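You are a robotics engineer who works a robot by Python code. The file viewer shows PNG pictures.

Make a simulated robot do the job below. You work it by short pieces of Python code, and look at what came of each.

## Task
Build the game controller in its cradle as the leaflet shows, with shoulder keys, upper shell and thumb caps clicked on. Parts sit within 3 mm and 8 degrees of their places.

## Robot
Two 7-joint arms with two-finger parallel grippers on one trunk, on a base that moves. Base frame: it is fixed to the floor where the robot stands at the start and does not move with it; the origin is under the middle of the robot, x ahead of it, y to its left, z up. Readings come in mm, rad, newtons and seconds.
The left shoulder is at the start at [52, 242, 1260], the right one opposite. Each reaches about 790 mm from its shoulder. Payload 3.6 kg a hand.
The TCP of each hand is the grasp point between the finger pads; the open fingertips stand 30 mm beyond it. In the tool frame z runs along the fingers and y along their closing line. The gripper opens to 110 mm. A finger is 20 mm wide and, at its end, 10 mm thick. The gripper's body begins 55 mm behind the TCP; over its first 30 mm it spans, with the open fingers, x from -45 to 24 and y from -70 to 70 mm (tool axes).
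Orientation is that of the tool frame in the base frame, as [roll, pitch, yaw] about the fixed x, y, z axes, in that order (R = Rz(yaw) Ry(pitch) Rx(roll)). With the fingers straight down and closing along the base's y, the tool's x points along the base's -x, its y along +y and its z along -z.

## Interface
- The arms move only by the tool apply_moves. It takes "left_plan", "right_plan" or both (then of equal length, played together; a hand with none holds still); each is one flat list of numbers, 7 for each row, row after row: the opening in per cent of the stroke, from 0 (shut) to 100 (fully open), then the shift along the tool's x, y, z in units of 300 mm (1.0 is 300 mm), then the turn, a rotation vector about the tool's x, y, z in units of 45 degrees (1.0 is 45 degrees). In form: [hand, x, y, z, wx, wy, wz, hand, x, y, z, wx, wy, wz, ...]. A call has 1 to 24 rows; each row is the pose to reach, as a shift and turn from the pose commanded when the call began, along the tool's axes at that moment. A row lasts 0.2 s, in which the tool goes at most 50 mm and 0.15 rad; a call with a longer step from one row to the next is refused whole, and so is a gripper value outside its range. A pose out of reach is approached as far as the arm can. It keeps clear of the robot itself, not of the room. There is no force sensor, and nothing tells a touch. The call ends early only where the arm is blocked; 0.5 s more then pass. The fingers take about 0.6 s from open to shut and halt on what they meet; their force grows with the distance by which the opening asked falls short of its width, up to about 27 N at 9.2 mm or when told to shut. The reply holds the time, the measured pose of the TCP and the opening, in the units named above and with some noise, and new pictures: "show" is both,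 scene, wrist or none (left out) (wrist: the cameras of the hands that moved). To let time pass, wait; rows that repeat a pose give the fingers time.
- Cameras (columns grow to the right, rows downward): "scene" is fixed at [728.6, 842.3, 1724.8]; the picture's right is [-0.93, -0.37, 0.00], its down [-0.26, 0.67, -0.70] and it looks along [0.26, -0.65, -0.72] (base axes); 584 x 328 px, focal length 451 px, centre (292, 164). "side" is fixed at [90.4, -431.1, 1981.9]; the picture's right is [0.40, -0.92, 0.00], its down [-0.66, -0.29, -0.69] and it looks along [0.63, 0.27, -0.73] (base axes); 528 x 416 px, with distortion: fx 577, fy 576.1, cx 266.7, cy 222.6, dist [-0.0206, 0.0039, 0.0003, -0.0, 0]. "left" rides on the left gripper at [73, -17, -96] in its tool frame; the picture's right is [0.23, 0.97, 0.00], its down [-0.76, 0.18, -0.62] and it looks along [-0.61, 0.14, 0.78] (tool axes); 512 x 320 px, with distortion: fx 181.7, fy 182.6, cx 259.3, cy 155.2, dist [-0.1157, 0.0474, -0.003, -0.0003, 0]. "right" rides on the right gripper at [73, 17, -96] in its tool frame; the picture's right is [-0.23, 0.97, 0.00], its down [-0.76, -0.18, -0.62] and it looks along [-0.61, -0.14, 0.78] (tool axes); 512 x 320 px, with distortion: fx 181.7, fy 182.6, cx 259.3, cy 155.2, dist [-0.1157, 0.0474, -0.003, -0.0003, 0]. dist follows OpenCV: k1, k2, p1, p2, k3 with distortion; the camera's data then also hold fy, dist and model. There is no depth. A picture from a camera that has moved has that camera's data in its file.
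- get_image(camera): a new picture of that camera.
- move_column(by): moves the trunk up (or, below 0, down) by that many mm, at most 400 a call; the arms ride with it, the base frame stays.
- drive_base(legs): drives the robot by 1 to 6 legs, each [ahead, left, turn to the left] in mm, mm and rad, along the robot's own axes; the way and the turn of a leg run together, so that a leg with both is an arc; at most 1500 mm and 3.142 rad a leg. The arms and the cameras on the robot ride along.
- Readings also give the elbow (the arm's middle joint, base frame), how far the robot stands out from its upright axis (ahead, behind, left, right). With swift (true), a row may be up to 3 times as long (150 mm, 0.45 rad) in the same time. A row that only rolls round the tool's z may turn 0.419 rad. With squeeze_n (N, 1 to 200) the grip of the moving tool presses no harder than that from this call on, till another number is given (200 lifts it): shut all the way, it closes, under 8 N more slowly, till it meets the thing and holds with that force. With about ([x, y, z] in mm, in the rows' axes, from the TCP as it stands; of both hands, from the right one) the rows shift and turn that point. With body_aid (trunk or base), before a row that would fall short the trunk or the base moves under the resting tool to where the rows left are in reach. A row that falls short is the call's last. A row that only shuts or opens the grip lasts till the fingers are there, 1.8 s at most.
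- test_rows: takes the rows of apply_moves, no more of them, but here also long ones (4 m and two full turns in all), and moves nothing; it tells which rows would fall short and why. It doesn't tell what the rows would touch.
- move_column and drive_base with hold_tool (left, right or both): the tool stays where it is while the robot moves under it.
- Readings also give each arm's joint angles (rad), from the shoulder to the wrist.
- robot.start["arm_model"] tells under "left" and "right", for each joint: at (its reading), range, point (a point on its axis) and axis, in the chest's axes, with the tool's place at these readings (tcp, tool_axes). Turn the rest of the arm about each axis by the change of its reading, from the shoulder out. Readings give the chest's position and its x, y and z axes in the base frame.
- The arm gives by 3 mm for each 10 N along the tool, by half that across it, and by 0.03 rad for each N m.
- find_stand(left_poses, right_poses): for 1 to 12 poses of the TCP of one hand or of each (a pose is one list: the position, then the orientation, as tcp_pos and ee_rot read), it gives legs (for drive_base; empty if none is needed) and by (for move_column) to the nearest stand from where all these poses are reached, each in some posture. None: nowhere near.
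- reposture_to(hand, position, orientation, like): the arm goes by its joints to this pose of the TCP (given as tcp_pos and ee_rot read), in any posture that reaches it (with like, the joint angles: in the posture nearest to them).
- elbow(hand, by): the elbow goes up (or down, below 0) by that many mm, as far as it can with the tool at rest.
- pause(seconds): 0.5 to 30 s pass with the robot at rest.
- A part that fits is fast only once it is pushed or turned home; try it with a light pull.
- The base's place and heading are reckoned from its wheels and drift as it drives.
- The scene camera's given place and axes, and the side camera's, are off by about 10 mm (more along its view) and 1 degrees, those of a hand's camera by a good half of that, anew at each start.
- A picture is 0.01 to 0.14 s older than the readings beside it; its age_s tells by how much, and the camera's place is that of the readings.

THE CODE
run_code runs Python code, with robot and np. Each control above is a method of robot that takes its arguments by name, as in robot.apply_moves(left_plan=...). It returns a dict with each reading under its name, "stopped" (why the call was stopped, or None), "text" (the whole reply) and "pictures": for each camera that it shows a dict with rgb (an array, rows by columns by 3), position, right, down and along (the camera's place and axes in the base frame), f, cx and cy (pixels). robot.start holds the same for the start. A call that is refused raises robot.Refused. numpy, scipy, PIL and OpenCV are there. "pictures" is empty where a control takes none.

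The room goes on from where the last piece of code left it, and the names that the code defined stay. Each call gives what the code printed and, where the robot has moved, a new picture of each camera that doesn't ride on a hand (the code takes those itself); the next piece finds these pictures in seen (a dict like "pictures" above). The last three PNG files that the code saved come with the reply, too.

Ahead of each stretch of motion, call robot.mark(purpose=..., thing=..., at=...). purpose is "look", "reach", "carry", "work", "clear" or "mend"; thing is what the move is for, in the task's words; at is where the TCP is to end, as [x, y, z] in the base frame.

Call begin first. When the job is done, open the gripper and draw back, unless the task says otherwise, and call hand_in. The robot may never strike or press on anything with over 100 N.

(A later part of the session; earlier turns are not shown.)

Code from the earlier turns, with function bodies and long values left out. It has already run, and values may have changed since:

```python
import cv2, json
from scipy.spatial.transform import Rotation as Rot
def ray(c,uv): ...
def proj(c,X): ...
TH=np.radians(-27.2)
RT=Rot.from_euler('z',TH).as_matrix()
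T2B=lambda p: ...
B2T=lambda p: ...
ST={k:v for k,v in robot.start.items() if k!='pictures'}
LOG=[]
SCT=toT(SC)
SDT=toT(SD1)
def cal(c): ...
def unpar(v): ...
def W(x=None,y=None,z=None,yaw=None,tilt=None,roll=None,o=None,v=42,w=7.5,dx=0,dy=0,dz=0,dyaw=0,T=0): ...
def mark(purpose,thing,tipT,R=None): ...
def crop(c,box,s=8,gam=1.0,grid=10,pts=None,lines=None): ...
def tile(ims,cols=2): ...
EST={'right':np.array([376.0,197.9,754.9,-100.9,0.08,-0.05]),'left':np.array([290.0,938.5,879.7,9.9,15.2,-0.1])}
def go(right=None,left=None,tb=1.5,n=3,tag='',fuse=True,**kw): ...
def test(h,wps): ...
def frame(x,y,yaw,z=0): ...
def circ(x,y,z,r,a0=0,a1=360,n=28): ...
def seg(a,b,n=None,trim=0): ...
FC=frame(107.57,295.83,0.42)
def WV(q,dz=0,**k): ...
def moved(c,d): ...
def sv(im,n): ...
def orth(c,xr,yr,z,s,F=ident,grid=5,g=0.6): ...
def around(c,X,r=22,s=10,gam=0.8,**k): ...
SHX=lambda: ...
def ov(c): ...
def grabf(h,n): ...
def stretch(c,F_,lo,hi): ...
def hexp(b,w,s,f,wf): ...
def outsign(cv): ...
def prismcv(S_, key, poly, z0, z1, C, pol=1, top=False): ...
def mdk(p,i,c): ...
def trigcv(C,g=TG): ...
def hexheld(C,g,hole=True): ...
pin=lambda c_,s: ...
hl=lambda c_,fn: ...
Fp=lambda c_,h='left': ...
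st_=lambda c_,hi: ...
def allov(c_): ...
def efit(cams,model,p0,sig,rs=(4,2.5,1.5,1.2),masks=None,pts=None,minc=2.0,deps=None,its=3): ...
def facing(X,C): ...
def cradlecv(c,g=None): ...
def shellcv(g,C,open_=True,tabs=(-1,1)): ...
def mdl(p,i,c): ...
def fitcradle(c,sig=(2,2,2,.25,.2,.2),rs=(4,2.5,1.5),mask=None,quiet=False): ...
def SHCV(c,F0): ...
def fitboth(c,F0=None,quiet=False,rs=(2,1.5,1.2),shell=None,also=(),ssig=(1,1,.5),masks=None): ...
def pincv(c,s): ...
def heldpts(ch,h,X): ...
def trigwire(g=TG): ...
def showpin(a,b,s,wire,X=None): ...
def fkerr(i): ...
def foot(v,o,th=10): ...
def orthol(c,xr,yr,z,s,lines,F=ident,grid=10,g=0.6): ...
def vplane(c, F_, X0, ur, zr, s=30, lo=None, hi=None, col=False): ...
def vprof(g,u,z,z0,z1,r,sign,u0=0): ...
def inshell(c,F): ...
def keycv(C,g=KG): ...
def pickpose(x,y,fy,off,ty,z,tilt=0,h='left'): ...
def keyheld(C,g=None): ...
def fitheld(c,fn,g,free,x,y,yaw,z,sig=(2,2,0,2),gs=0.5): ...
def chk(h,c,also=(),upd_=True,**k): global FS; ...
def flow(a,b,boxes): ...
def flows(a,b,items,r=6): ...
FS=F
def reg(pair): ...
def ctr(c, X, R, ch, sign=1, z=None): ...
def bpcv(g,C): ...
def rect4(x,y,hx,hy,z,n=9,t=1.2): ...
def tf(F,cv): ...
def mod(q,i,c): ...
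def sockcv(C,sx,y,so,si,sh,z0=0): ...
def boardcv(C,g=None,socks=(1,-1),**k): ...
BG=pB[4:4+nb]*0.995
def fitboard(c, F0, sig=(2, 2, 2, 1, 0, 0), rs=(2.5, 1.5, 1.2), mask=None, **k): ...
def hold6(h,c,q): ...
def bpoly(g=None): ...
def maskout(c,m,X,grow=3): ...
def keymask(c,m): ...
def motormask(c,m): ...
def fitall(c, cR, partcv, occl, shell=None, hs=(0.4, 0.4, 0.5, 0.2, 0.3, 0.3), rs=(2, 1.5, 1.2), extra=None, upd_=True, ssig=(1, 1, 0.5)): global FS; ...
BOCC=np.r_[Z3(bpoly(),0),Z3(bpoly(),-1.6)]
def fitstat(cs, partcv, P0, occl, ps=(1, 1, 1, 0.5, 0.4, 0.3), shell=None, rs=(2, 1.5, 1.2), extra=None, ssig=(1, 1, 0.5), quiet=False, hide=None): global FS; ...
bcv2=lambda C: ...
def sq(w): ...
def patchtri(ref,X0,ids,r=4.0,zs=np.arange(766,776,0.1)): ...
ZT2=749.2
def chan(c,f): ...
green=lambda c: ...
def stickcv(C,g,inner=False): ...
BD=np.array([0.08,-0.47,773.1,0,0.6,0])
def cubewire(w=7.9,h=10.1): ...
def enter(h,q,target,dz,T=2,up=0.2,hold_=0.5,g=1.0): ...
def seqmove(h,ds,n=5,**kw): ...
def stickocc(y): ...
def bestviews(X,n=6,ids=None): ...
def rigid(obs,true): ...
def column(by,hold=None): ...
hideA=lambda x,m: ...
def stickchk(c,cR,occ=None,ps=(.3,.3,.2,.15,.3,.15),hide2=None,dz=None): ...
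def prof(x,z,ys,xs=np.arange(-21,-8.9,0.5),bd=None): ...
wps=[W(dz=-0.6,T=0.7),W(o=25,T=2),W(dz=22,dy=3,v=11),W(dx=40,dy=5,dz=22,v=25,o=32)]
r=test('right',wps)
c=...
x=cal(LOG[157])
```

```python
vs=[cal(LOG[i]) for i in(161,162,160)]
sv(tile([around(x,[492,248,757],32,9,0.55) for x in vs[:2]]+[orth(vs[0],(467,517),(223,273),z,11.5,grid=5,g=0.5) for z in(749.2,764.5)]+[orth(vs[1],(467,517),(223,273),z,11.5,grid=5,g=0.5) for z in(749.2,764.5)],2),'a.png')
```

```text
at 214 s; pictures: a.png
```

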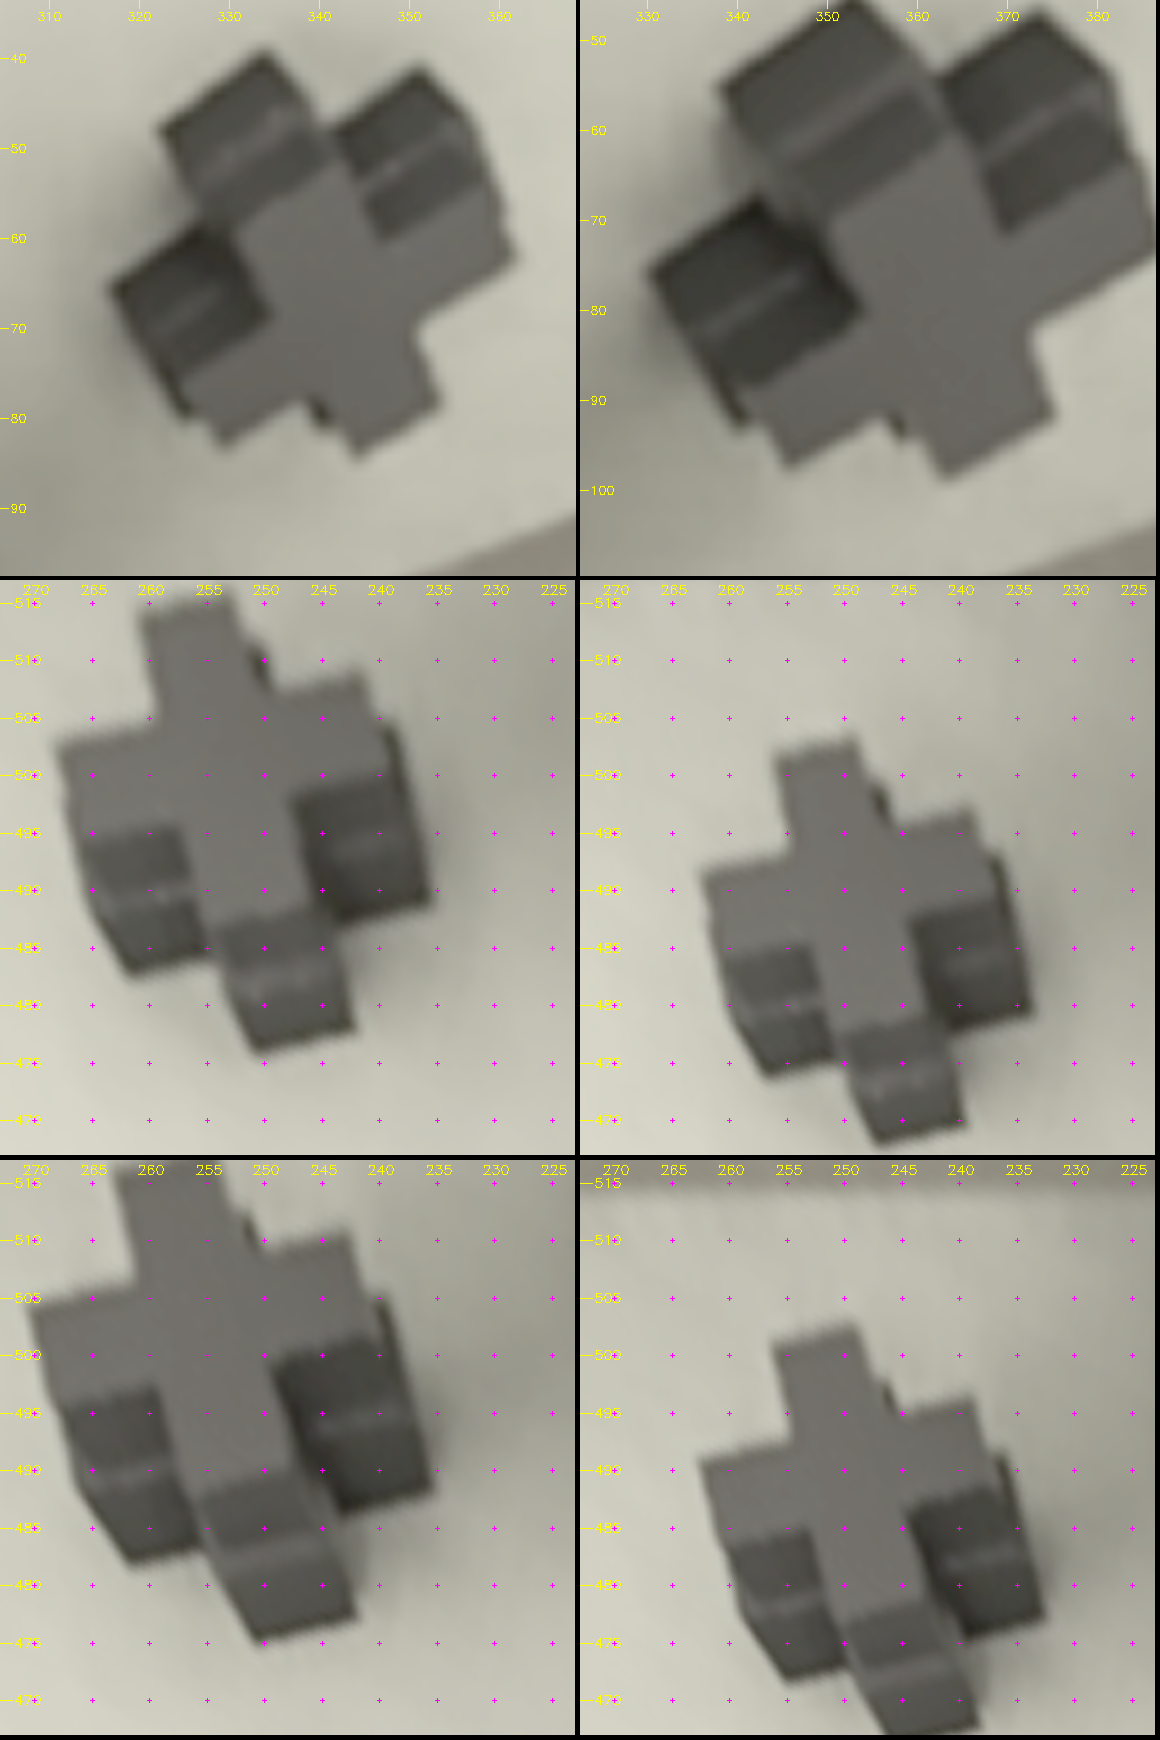

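```python
def crosspoly(L,w): return np.array([(L,-w),(L,w),(w,w),(w,L),(-w,L),(-w,w),(-L,w),(-L,-w),(-w,-w),(-w,-L),(w,-L),(w,-w)],float)
def hitbox(X,C,boxes,t0=0.,t1=1.,eps=0.15):
    # does the segment X+t(C-X) meet any box
    d=np.array(C)-X; hit=np.zeros(len(X),bool)
    for lo,hi in boxes:
        a=(np.array(lo)+eps-X)/d; b=(np.array(hi)-eps-X)/d; n=np.minimum(a,b).max(1); f=np.maximum(a,b).min(1); hit|=(np.maximum(n,t0)<np.minimum(f,t1))
    return hit
DG=np.array([13.5,4.5,8.,12.5,3.65,15.5])
def dboxes(g): L1,w1,h1,L2,w2,h2=g; return [((-L1,-w1,0),(L1,w1,h1)),((-w1,-L1,0),(w1,L1,h1)),((-L2,-w2,0),(L2,w2,h2)),((-w2,-L2,0),(w2,L2,h2))]
def dpadcv(C,g=None,g0=None,inner=True):
    g=DG if g is None else g; g0=DG if g0 is None else g0; cv=[]; B=dboxes(g0)
    def edges(g,L,w,z): P=crosspoly(g[L],g[w]); return [seg((*P[k],z),(*P[(k+1)%12],z),5,1.3) for k in range(12)]
    for (L,w,zi,kind) in((3,4,5,'top'),(0,1,None,'bot'),(0,1,2,'mid')):
        for e,e0 in zip(edges(g,L,w,0 if zi is None else g[zi]),edges(g0,L,w,0 if zi is None else g0[zi])):
            f=facing(e0,C).mean(); t=e0[-1]-e0[0]; n=np.array([t[1],-t[0],0])/np.linalg.norm(t); vis=~hitbox(e0+0.3*n,C,B); sil=~hitbox(e0+0.9*n,C,B,-1,1)
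            if kind=='top': cv.append((e,np.where(sil,1,-1),np.where(sil,1.,0.7*(f>0.3)*inner)))
            elif kind=='bot': cv.append((e,1,1.*(vis&sil&(f>0))))
            else: cv.append((e,1,1.*(vis&sil&(f<0))))
    return cv
cs=[vs[0],vs[1],vs[2]]; D0=frame(489.8,249.8,13,ZT2)
def mod(q,i,c): return moved(c,q[10+3*i:13+3*i]),tf(frame(q[0],q[1],q[3],q[2]),dpadcv(D0.inv(c['position']),q[4:10]))
p=efit(cs,mod,np.r_[489.8,249.8,ZT2,13,DG,np.zeros(9)],np.r_[2,2,0,3,[.7,.5,1,.7,.5,1],[.6]*6,1,1,.7],rs=(2.5,1.8,1.3),minc=1.0); print(p,efit.sd[:10],efit.info)
sv(tile([around(x,[490,250,757],32,9,0.55,lines=efit.lines[i]) for i,x in enumerate(cs)],3),'a.png')
```

```text
[489.52 249.47 749.2   13.26  13.94   4.93   8.84  12.27   3.99  15.92  -0.14  -0.02  -0.68   0.4   -0.03  -0.29  -0.67   0.23   0.32] [0.47 0.39 0.   0.16 0.08 0.06 0.33 0.06 0.04 0.1 ] n=218 med=0.09px
at 214 s; pictures: a.png
```

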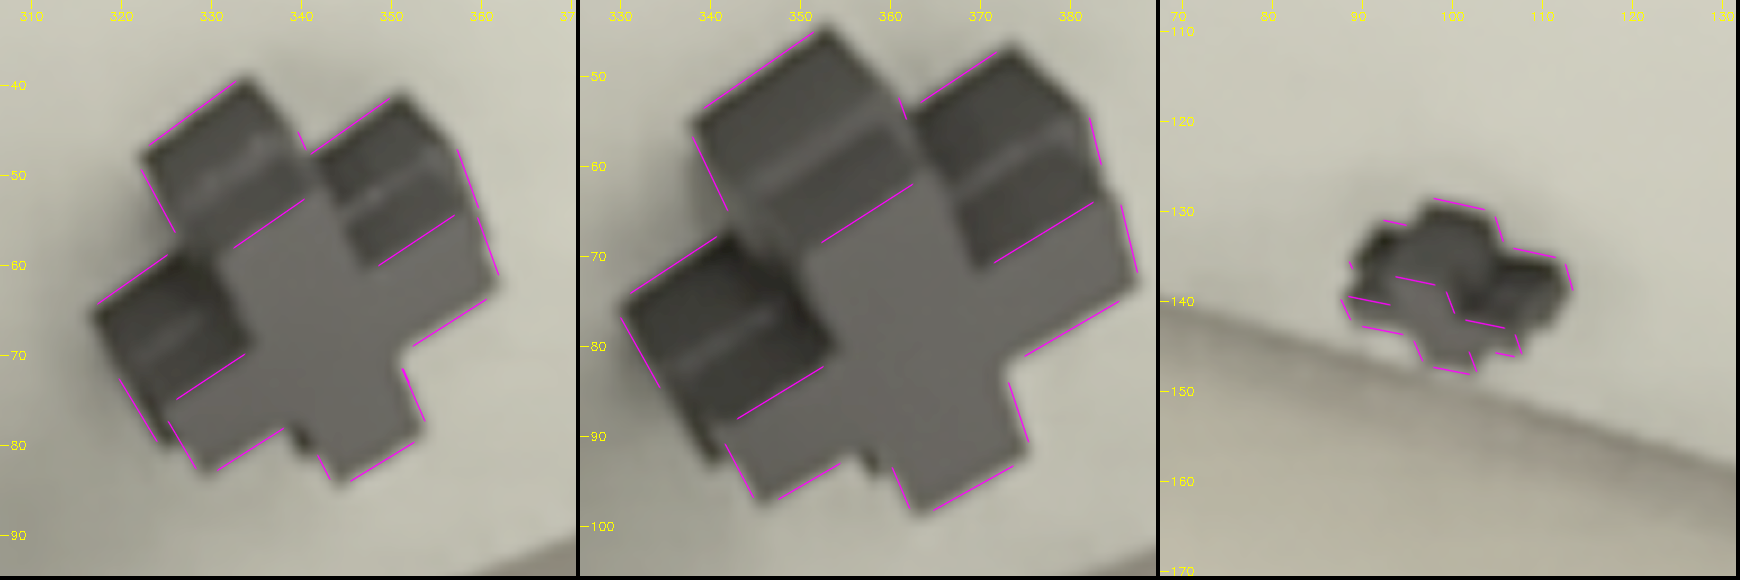

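```python
DG=p[4:10].copy(); DP=[489.5,249.5,13.3]
for yaw in(13.3,-31.7):
  for t in(12,18):
    pk=pickpose(DP[0],DP[1],0,0,yaw,ZT2+11.5,tilt=t,h='right'); print(yaw,t,end=' ')
    test('right',[W(380,260,830,yaw*0.6-30,t,0),WV(pk,35),WV(pk,0)])
for yaw,t in((0,25),(-10,22)):
    pk=np.array([398,914,ZT2+4,yaw,t,0]); print(yaw,t,end=' ')
    test('left',[W(280,880,850,yaw,t,0),WV(pk,30,dx=-25),WV(pk,0)])
```

```text
13.3 12 right 17 right hand would fall short: row 15, 16, 17 (row 15: joint 7 at its end (1 is at the shoulder); short by 21.0 mm and 0.105 rad; another posture of the arm reaches the last pose; with body_aid the robot looks for a place from which the rows are in reach)
13.3 18 right 17 right hand would fall short: row 15, 16, 17 (row 15: joint 7 at its end (1 is at the shoulder); short by 6.0 mm and 0.035 rad; another posture of the arm reaches the last pose; with body_aid the robot looks for a place from which the rows are in reach)
-31.7 12 right 11 every row is in reach
-31.7 18 right 11 every row is in reach
0 25 left 14 every row is in reach
-10 22 left 13 every row is in reach
at 214 s; pictures: scene, side
```

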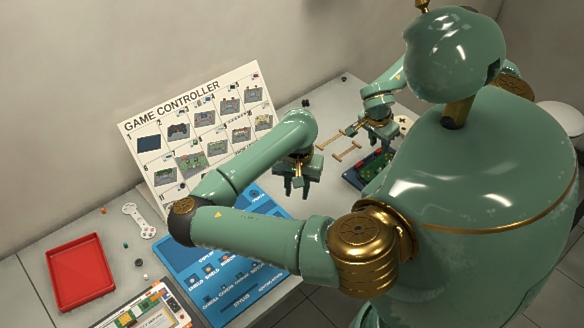

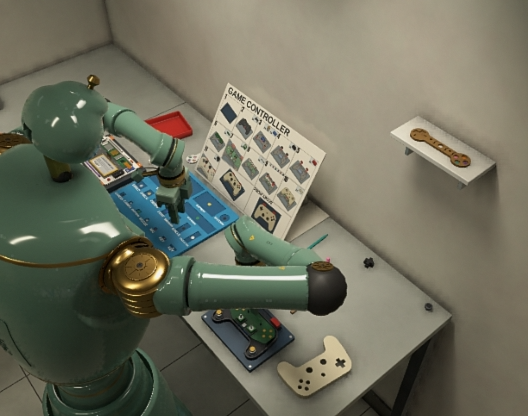

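```python
for yaw,t,x,y in((-90,0,128,296),(-90,20,128,296),(-45,15,128,250)):
    print(yaw,t,end=' '); test('left',[W(160,450,830,yaw,t,0),W(x,y,810),W(x,y,780)])
def B6(v):
    p,R=unpar(np.array(v,float)); return [float(a) for a in T2B(p)]+[float(a) for a in Rot.from_matrix(RT@R).as_euler('xyz')]
def stand(L=None,R=None):
    kw={}
    if L: kw['left_poses']=[B6(v) for v in L]
    if R: kw['right_poses']=[B6(v) for v in R]
    r=robot.find_stand(**kw); print(r['text'])
    if r.get('legs'):
        x,y,h=ST['robot x, y, heading']
        for a_,l_,th in r['legs']:
            V=np.eye(2) if abs(th)<1e-6 else np.array([[np.sin(th),-(1-np.cos(th))],[1-np.cos(th),np.sin(th)]])/th
            d=np.array([[np.cos(h),-np.sin(h)],[np.sin(h),np.cos(h)]])@V@[a_,l_]; x+=d[0]; y+=d[1]; h+=th
        print('  ->',np.round(B2T([x,y,0])[:2]),round(np.degrees(h-TH),1))
stand(L=[(128,296,780,-90,15,0),(128,245,790,-45,12,0),(366,985,760,0,12,0),(252,990,760,0,12,0)])
stand(L=[(128,296,780,-90,15,0),(128,245,790,-45,12,0),(505,980,760,20,20,0)])
stand(L=[(128,296,780,-90,15,0),(128,245,790,-45,12,0),(366,985,760,0,12,0)],R=[(411,326,760,0,15,0),(128,255,790,-45,15,0)])
```

```text
-90 0 left 11 left hand would fall short: row 7, 8, 9, 10, 11 (row 7: the arm would meet the other arm; short by 35.0 mm and 0.0 rad; no clear posture reaches the last pose from here; it does with the base 71.0 mm ahead and -71.0 to the left; with body_aid the robot looks for a place from which the rows are in reach)
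-90 20 left 12 left hand would fall short: row 9, 10, 11, 12 (row 9: the arm would meet the other arm; short by 5.0 mm and 0.0 rad; no clear posture reaches the last pose from here; it does with the base 100.0 mm ahead and 0.0 to the left; it does with the tool turned by [-0.244, -0.07, 0.07] rad about the base axes; with body_aid the robot looks for a place from which the rows are in reach)
-45 15 left 12 left hand would fall short: row 7, 8, 9, 10, 11, 12 (row 7: the arm would meet the other arm; short by 9.0 mm and 0.0 rad; no clear posture reaches the last pose from here; it does with the base 0.0 mm ahead and -100.0 to the left; with body_aid the robot looks for a place from which the rows are in reach)
legs: [[0.0, 0.0, -0.524]]
by: -100.0
  -> [-239.  515.] -22.9
legs: [[150.0, 0.0, 0.0], [0.0, 0.0, -0.524]]
by: 0.0
  -> [-90. 534.] -22.9
legs: [[150.0, 0.0, 0.0], [0.0, 0.0, -0.524]]
by: 0.0
  -> [-90. 534.] -22.9
at 214 s; pictures: scene, side
```

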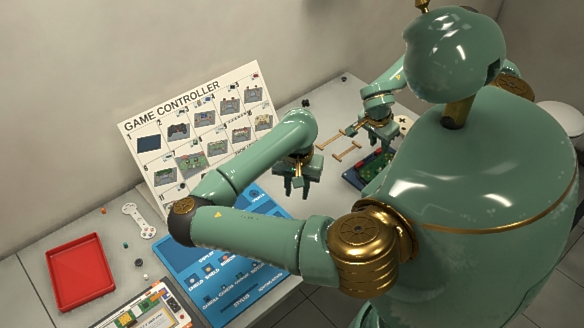

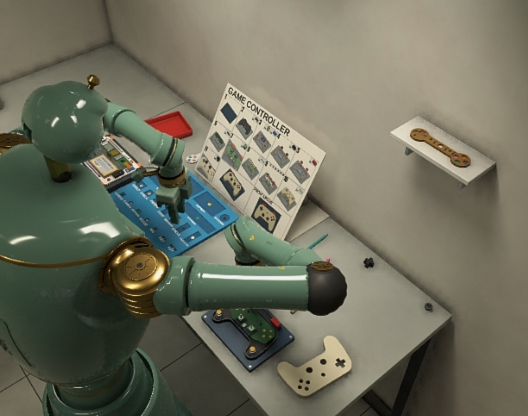

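```python
pkR=pickpose(DP[0],DP[1],0,0,-31.7,ZT2+11.8,tilt=12,h='right')
wR=[W(330,265,825,-55,13,0,o=36),W(pkR[0]-12,pkR[1]+4,pkR[2]+36,pkR[3],12,0,v=34),W(pkR[0]-5,pkR[1]+3,pkR[2]+28,v=12),W(pkR[0]-4,pkR[1]+2.5,pkR[2]+23,v=4,T=1)]
wL=[W(250,860,850,-20,18,0,o=36),W(335,918,808,-5,25,0,v=30),W(345,918,800,v=10)]
r1=test('right',wR); r2=test('left',wL)
if 'every row' in r1['text'] and 'every row' in r2['text']:
    mark('reach','silicone pad and d-pad',[398,914,753,-5,25,0])
    cR,cL=go(right=wR,left=wL,n=8); hoverD=cR; hoverP=cL
    sv(cv2.resize(cL['rgb'],None,fx=3.5,fy=3.5,interpolation=cv2.INTER_CUBIC),'a.png')
    sv(orth(cL,(310,510),(840,1000),753.5,6,grid=10),'b.png')
```

```text
right 13 every row is in reach
left 14 every row is in reach
right #173 t=218.1 rows=14 est [486.04 252.32 784.09 -31.7   11.99  -0.07] meas-pred [ 0.6   0.29  0.11 -0.   -0.02 -0.09] open 35.6 q [ 1.6   0.4  -1.96  0.61 -1.8   1.27 -2.57] chz 1152.6
left #174 t=218.1 rows=14 est [344.08 919.1  798.73  -4.98  25.16  -0.04] meas-pred [-1.13  1.35 -1.56  0.02  0.19 -0.05] open 35.3 q [ 1.04  0.86 -0.98  1.47  1.38 -1.32  0.68] chz 1152.6
at 218 s; pictures: scene, side, a.png, b.png
```

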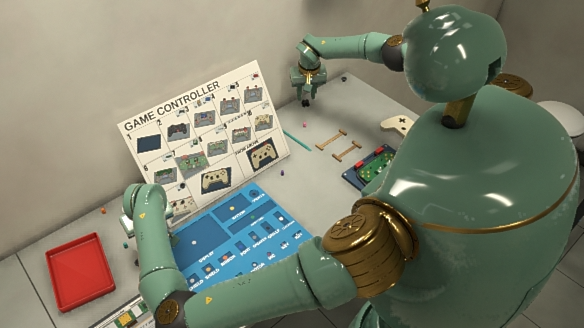

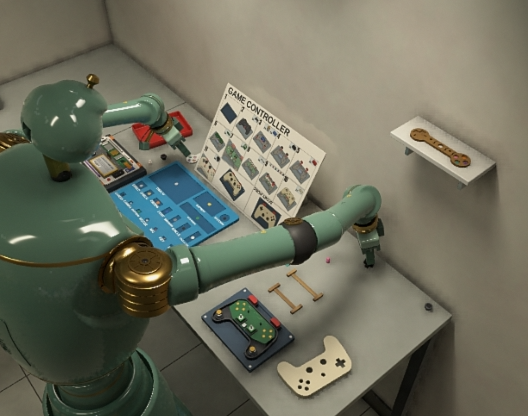

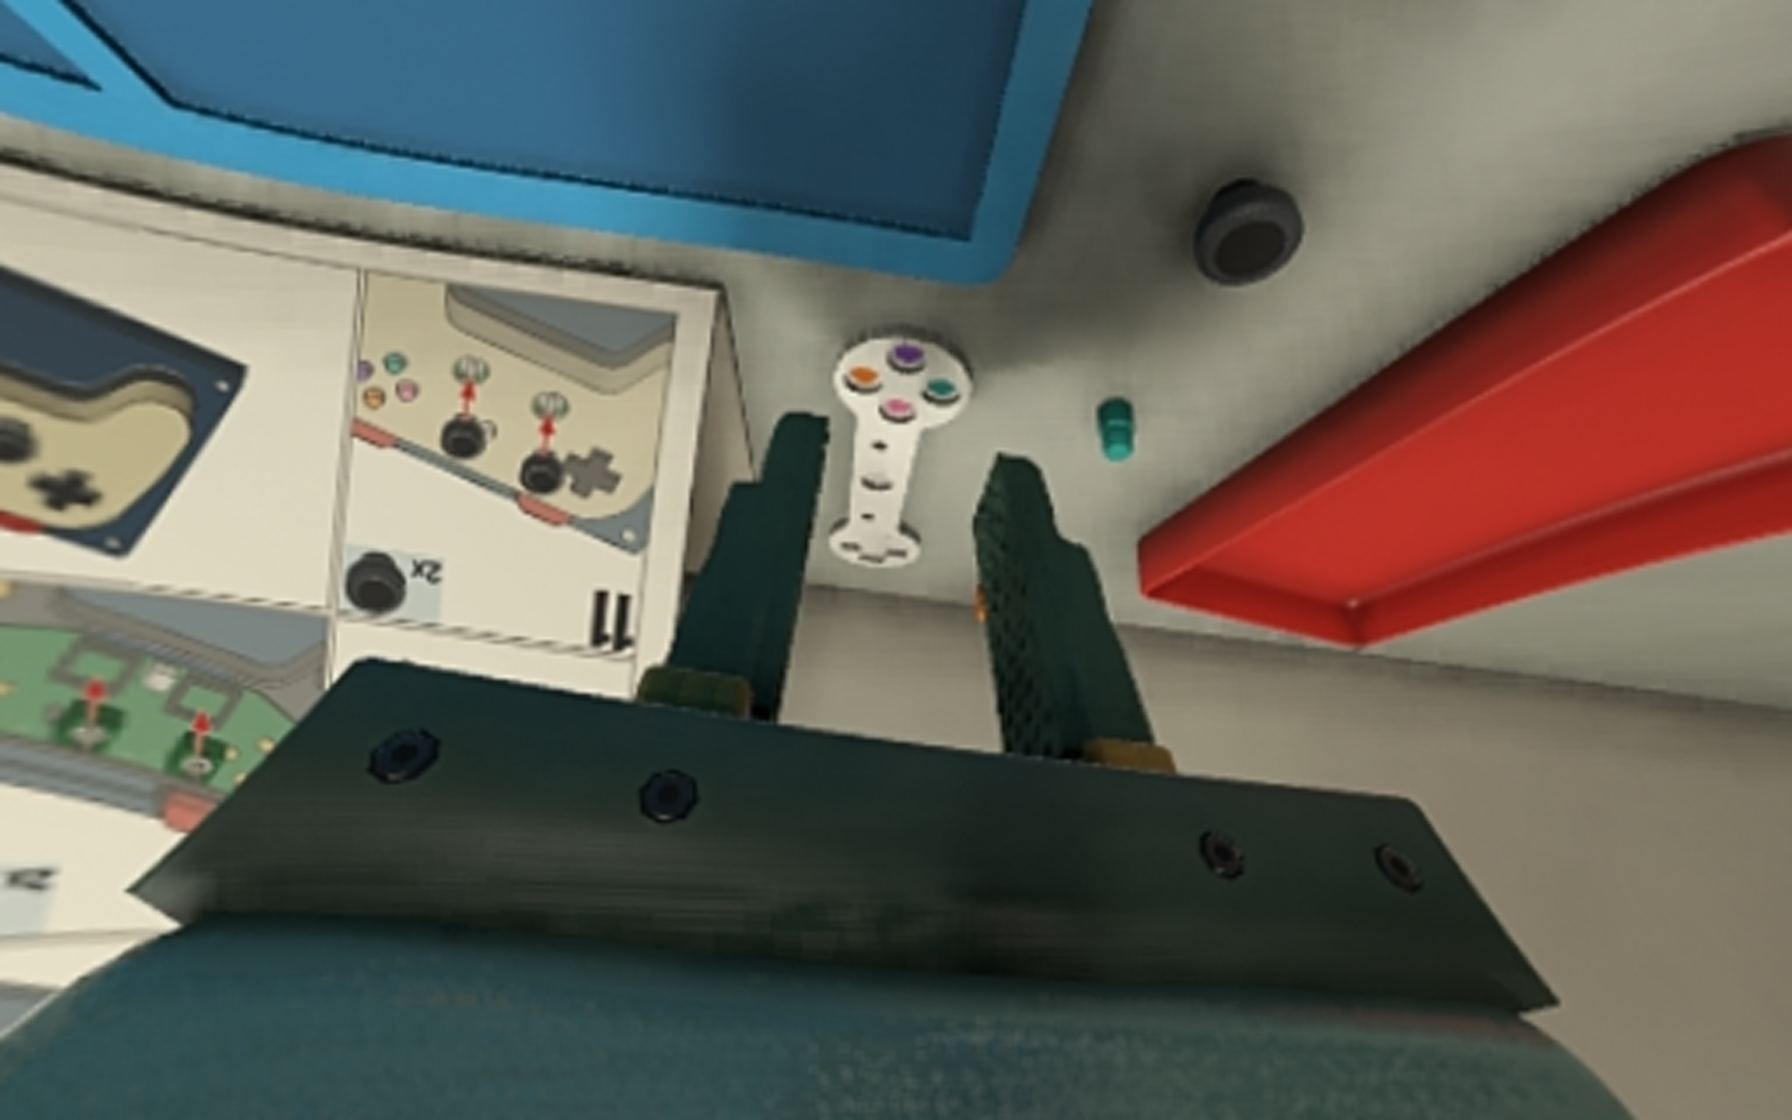

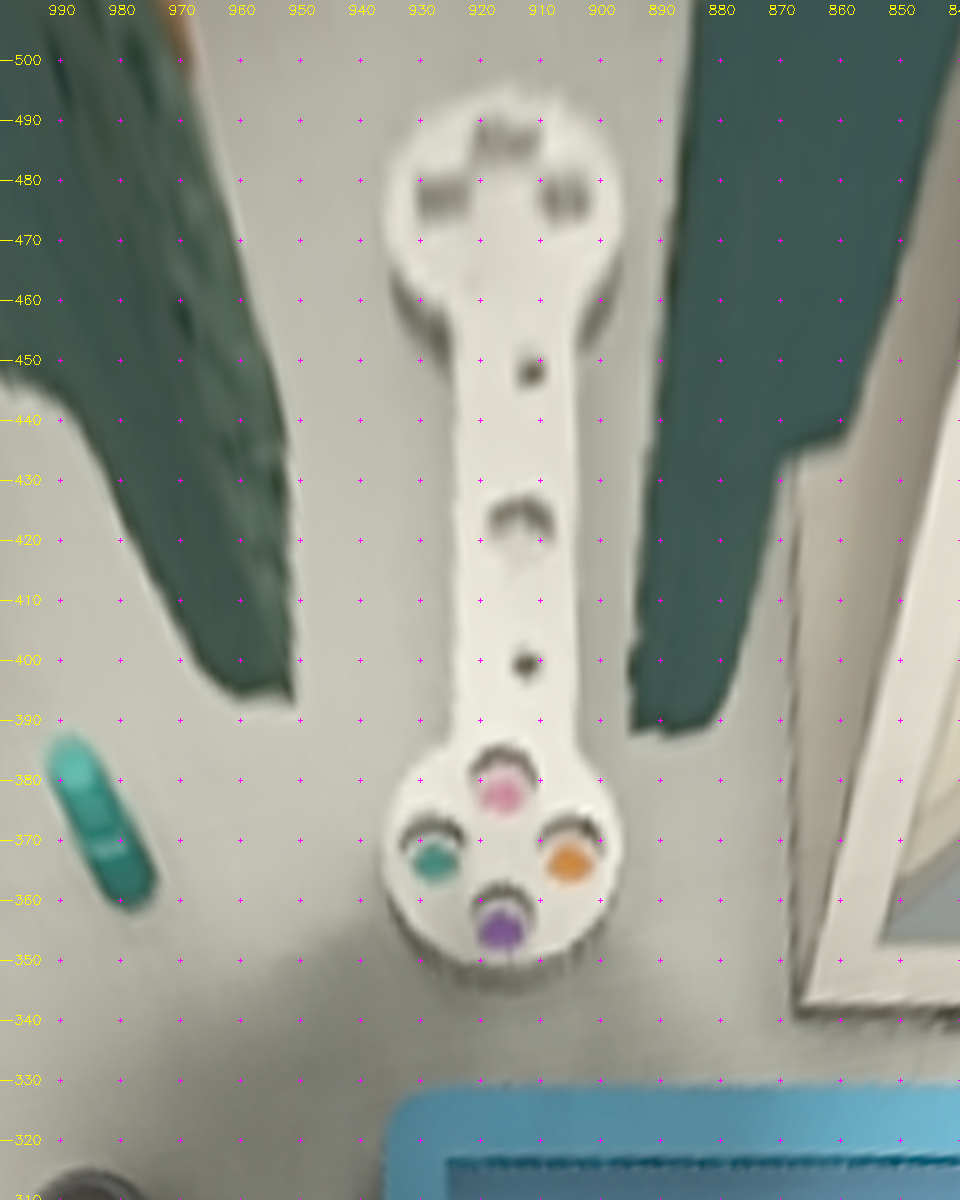

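```python
def onY(c,uv,Y): v=ray(c,uv)[0]; o=c['position']; return o+v*(Y-o[1])/v[1]
for u in((722,290),(703,430),(685,560),(672,660)): print(onY(cL,np.array(u)/3.5-0.36,867))
#            R    ly    lx   b0   b1   T   hx   hl  hr   rh  ox  orr  pr   pd   cL   cw  dep
PG=np.array([20,52.1,9.07,0.8,21.3,4.5,13.05,26,-22,2.5,12,5.7,5.3,11.3,14.5,5.4,2.5])
def padcv(C,g=None,g0=None,outl=True,holes=True,pockets=True,skip=()):
    g=PG if g is None else g; g0=PG if g0 is None else g0; R,ly,lx,b0,b1,T,hx,hl,hr,rh,ox,orr,pr,pd,cl,cw,dep=g; cv=[]; z=T
    def outer(e,e0):   # white top is brighter than whatever lies outside, also than its own side
        f=facing(e0,C); cv.append((e,-1,np.where(np.abs(f)<0.15,0.5,1.)))
    if outl:
        for s in(1,-1):
            a0,a1=(-45,228) if s>0 else (-228+360+0,45+360); outer(circ(lx,s*ly,z,R,a0,a1,44),circ(g0[2],s*g0[1],g0[5],g0[0],a0,a1,44))
        outer(seg((b1,-33,z),(b1,33,z),30),seg((g0[4],-33,z),(g0[4],33,z),30)); outer(seg((b0,32,z),(b0,-32,z),30),seg((g0[3],32,z),(g0[3],-32,z),30))
    def farc(x,y,r,x0,y0,w=1.,n=9,span=60):
        a=np.degrees(np.arctan2(C[1]-y0,C[0]-x0))+180; cv.append((circ(x,y,z,r,a-span,a+span,n),1,w))
    if holes:
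        for y,y0 in((hl,g0[7]),(hr,g0[8])): cv.append((circ(hx,y,z,rh,n=14),1,1.))
    if pockets:
        if 'home' not in skip: farc(ox,0,orr,g0[10],0,n=13,span=70)
        for k,(dx,dy) in enumerate(((1,0),(-1,0),(0,1),(0,-1))):
            if k not in skip: farc(lx+dx*pd,-ly+dy*pd,pr,g0[2]+dx*g0[13],-g0[1]+dy*g0[13],n=13,span=70)
        if 'dpad' not in skip:
            P=crosspoly(cl,cw)+[lx,ly]; P0=crosspoly(g0[14],g0[15])+[g0[2],g0[1]]
            for k in range(12):
                f=facing(seg((*P0[k],z),(*P0[(k+1)%12],z),5,1.5),C).mean(); cv.append((seg((*P[k],z),(*P[(k+1)%12],z),5,1.5),1,1.*(f<-0.25)))
    return cv
P0=frame(421,925.3,-90,ZT2); npg=len(PG)
cs=[cL,cal(LOG[52]),cal(LOG[54])]
def mod(q,i,c): return moved(c,q[4+npg+6*i:10+npg+6*i]),tf(frame(q[0],q[1],q[3],q[2]),padcv(P0.inv(c['position']),q[4:4+npg]))
sg=np.full(npg,0.7); sg[[1,6,16]]=0; sg[[7,8]]=0.3; sg[13]=0.2
p=efit(cs,mod,np.r_[421,925.3,ZT2,-90,PG,np.zeros(6),1.5,0,0,0,0,0,1.5,0,0,0,0,0],np.r_[2,2,0,1,sg,.7,.7,.7,.15,.15,.15,[2,2,.8,.8,.15,.15]*2],rs=(3.5,2.5,1.8,1.3),minc=1.0)
print(p[:4],p[4:4+npg],efit.sd[4:4+npg],p[4+npg:].reshape(-1,6),efit.info,sep='\n')
sv(tile([around(cs[0],[400,915,753],42,10,0.9,lines=efit.lines[0]),around(cs[1],[430,915,753],84,5,0.9,lines=efit.lines[1]),around(cs[2],[430,915,753],84,5,0.9,lines=efit.lines[2])],2),'a.png')
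```

```text
[343.07 867.   752.67]
[361.45 867.   783.33]
[376.8  867.   813.07]
[388.28 867.   836.31]
[419.14 925.28 749.2  -90.21]
[ 19.46  52.1    8.99   1.26  20.95   4.77  13.05  26.04 -22.11   2.46  12.06   5.66   5.68  11.35  14.56   5.62   2.5 ]
[0.05 0.   0.07 0.06 0.05 0.4  0.   0.09 0.1  0.03 0.09 0.07 0.08 0.07 0.1  0.07 0.  ]
[[-0.    0.11 -0.75  0.03 -0.22  0.06]
 [ 2.21 -0.42  0.23 -0.38  0.01 -0.02]
 [ 2.65 -0.47  0.4   0.06 -0.03  0.01]]
n=568 med=0.09px
at 218 s; pictures: a.png
```

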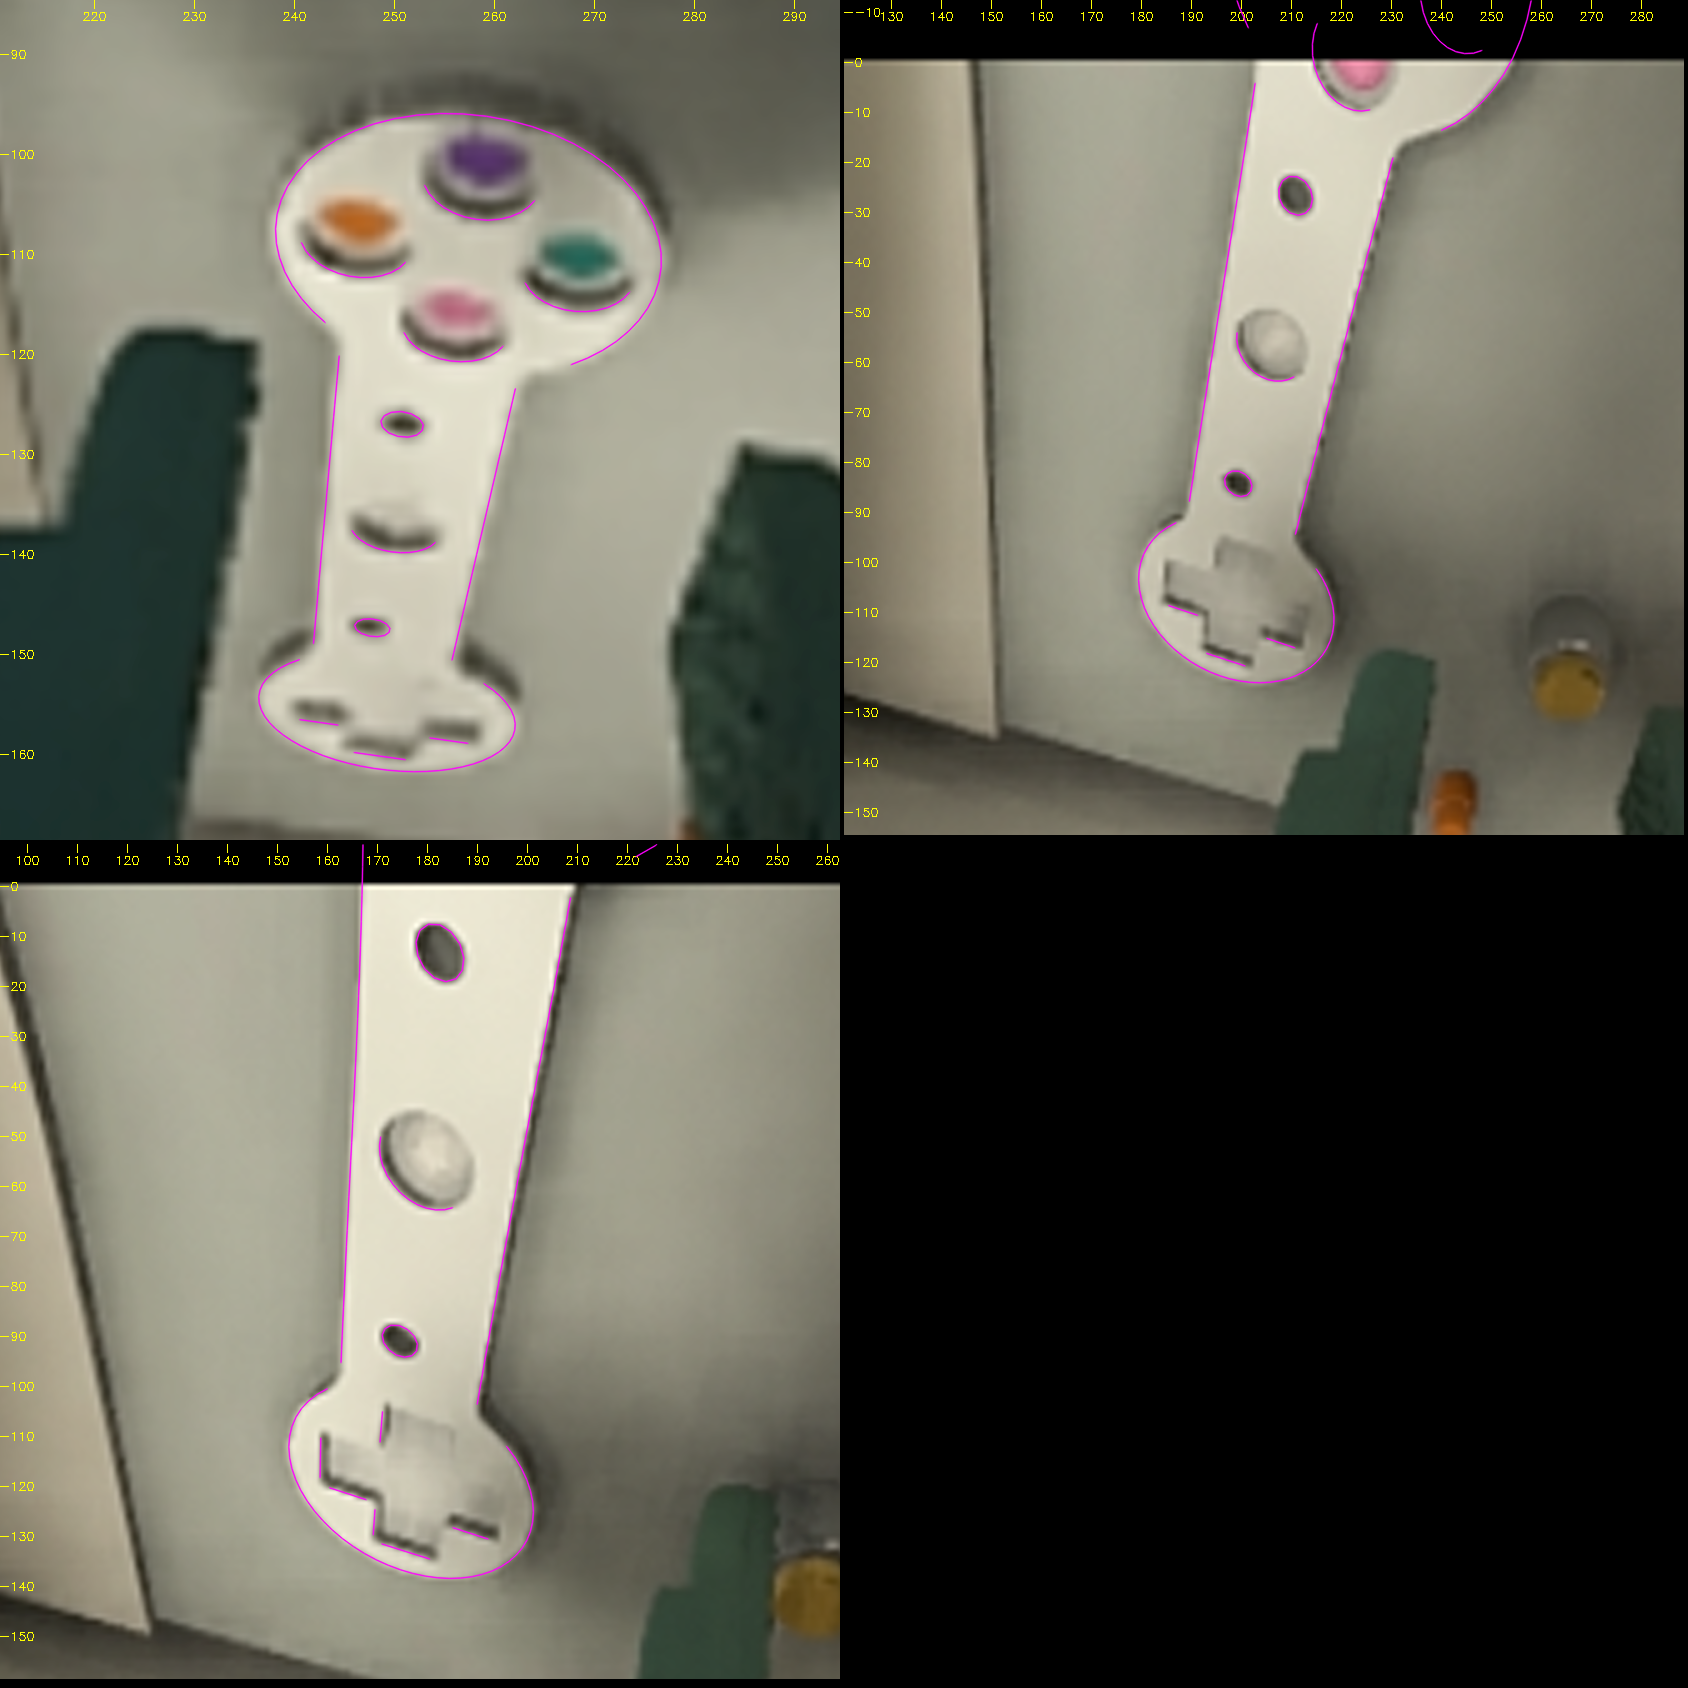

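```python
PG=p[4:4+npg].copy(); PAD=p[:4].copy()
def fixedcam(name,base,n=8):
    x=dict(base); x['rgb']=grabf(name,n).astype(np.uint8); return x
def bodywire(h,c=None):
    p_,R=unpar(EST[h]); W_=[]
    for z in(-56,-76): W_.append(np.array([[24,-54,z],[24,54,z],[-24,54,z],[-24,-54,z],[24,-54,z]],float)@R.T+p_)
    W_.append((np.array([[24,-70,-85],[24,70,-85],[-45,70,-85],[-45,-70,-85],[24,-70,-85]],float)@R.T+p_,))
    return W_
sc=fixedcam('scene',SCT); sd=fixedcam('side',SDT); ims=[]
for x in(sc,sd):
    for h in('left','right'):
        p_,R=unpar(EST[h]); X=p_+R@[0,0,-70]; Ls=[proj(x,w) if not isinstance(w,tuple) else (proj(x,w[0]),1) for w in bodywire(h)]
        ims+=[around(x,X,38,6,0.7,grid=0),around(x,X,38,6,0.7,grid=0,lines=Ls)]
sv(tile(ims,4),'a.png')
```

```text
at 218 s; pictures: a.png
```

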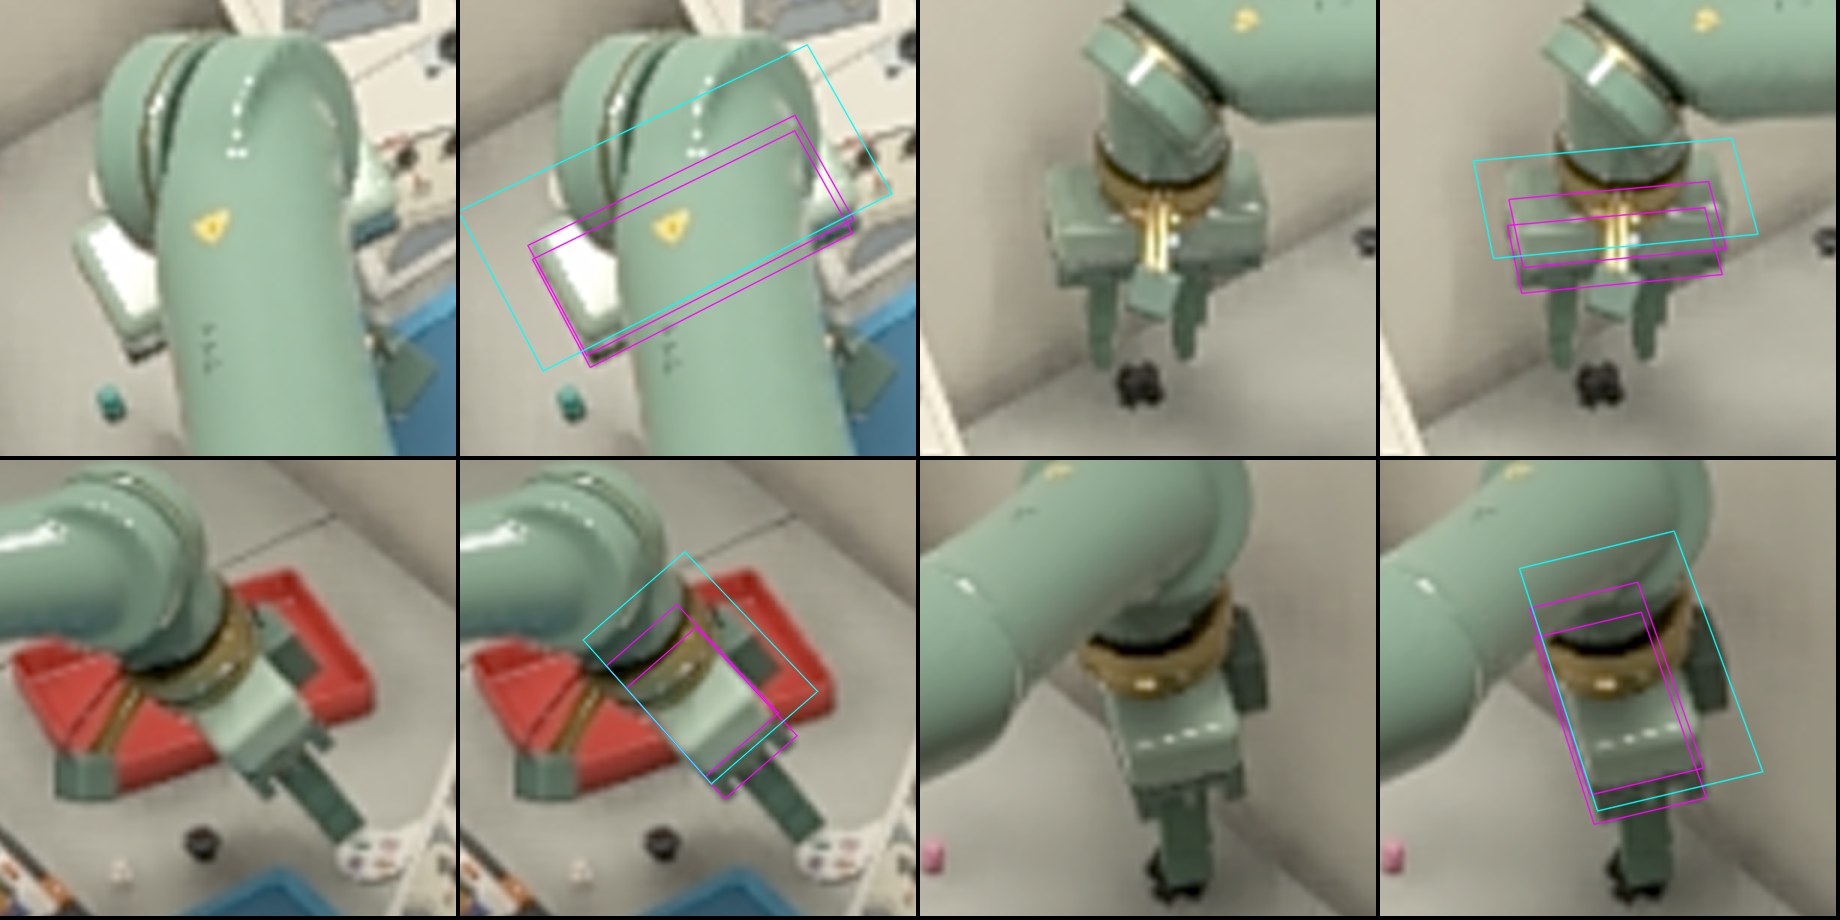

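```python
def fitx(c,fn,P,sig,rs=(3,2,1.5),mask=None,minc=1.0,quiet=False):
    # P: x,y,z,yaw,pitch,roll; fn(C) -> curves in the part frame
    PR=lambda p:(lambda X:np.array(X)@Rot.from_euler('ZYX',p[3:6],degrees=True).as_matrix().T+p[:3]); P=np.r_[P,np.zeros(6-len(P))]
    cs=c if isinstance(c,list) else [c]; R0=Rot.from_euler('ZYX',P[3:6],degrees=True).as_matrix(); cv=[fn(R0.T@(x['position']-P[:3])) for x in cs]
    q=efit(cs,lambda q,i,c:(c,tf(PR(q),cv[i])),P,np.r_[sig,np.zeros(6-len(sig))],rs=rs,masks=mask,minc=minc)
    if not quiet: print('part',q,'sd',efit.sd,efit.info)
    return q
qd=fitx(hoverD,dpadcv,[*DP[:2],ZT2,DP[2]],(2,2,0.7,2)); im1=around(hoverD,[490,250,757],28,12,0.55,lines=efit.lines[0])
pkR=pickpose(qd[0],qd[1],0,0,qd[3]-45,qd[2]+11.6,tilt=12,h='right'); pkR[4:]=EST['right'][4:]
pkL=np.array([420.6,914.2+15.5,752.0,-0.2,10,0])
wR=[W(pkR[0]-1.5,pkR[1]+1,pkR[2]+14,pkR[3],v=9,T=1.5,o=32),WV(pkR,3,v=6),WV(pkR,0,v=3),W(T=0.7)]
wL=[W(365,932,796,-2,20,0,o=57,v=22),W(pkL[0]-4,pkL[1],pkL[2]+27,pkL[3],10,0,v=22),W(pkL[0]-3,pkL[1],pkL[2]+20,v=4,T=1)]
r1=test('right',wR); r2=test('left',wL+[WV(pkL,0)])
if 'every row' in r1['text'] and 'every row' in r2['text']:
    cR,cL=go(right=wR,left=wL,n=8,tb=0.9,fuse=False); lowD=cR; hoverP2=cL
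    qd=fitx(cR,dpadcv,qd,(2,2,0.7,2)); print(qd[:3]-EST['right'][:3]); im2=around(cR,[490,250,757],28,12,0.55,lines=efit.lines[0])
    qp=fitx(cL,padcv,PAD,(2,2,1.5,1,.2,.2)); sv(tile([im1,im2]),'a.png'); sv(crop(cL,(60,0,460,250),4,0.9,grid=20,lines=efit.lines[0]),'b.png')
```

```text
part [489.51 249.   749.58  13.27   0.     0.  ] sd [0.2  0.19 0.36 0.34 0.   0.  ] n=72 med=0.13px
right 7 every row is in reach
left 8 left hand would fall short: row 7, 8 (row 7: the arm is stretched; short by 11.0 mm and 0.0 rad; the last pose is in reach with the trunk moved by -100.0 mm; with body_aid the robot looks for a place from which the rows are in reach)
at 218 s; pictures: scene, side
```

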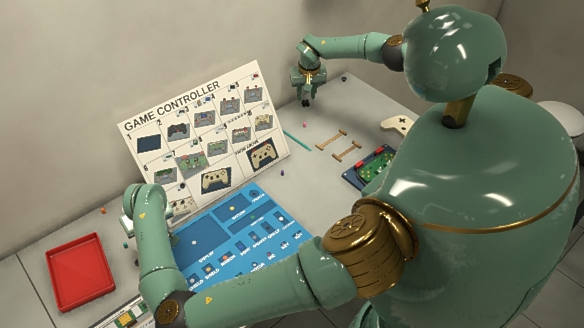

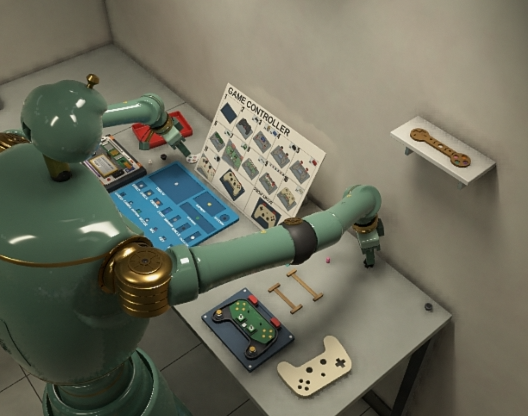

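```python
import inspect
sv(tile([cv2.resize(cal(LOG[174])['rgb'],None,fx=2.5,fy=2.5,interpolation=cv2.INTER_CUBIC),cv2.resize(cal(LOG[173])['rgb'],None,fx=2.5,fy=2.5,interpolation=cv2.INTER_CUBIC)],1),'a.png')
s=robot.get_image(camera='side')['pictures']['side']; s2=robot.get_image(camera='scene')['pictures']['scene']
sv(tile([cv2.resize(s['rgb'],None,fx=2,fy=2,interpolation=cv2.INTER_CUBIC),cv2.resize(s2['rgb'],None,fx=2,fy=2,interpolation=cv2.INTER_CUBIC)],1),'b.png')
print(PG,DG,BG,BD,FS.a,FC.a)
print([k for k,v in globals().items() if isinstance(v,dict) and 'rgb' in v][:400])
```

```text
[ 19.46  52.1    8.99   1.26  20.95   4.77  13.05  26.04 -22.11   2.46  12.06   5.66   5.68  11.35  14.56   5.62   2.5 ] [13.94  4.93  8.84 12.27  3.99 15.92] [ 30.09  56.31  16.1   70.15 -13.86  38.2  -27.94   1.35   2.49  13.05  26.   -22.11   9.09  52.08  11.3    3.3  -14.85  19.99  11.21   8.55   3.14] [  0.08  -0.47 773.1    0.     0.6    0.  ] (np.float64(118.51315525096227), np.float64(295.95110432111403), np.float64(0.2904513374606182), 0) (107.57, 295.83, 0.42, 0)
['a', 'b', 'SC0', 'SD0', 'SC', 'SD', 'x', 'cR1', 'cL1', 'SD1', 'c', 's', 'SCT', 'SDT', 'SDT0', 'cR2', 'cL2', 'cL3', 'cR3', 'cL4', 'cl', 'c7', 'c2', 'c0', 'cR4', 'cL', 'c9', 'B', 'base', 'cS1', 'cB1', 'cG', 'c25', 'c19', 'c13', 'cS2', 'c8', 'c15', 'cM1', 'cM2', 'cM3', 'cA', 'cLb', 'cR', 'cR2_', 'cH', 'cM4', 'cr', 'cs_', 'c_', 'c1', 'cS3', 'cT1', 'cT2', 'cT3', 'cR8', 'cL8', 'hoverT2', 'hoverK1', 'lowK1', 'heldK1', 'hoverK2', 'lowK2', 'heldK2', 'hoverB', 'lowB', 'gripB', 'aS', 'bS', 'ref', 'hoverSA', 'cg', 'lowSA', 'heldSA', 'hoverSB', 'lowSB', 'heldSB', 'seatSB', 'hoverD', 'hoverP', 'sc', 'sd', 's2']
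at 218 s; pictures: a.png, b.png
```

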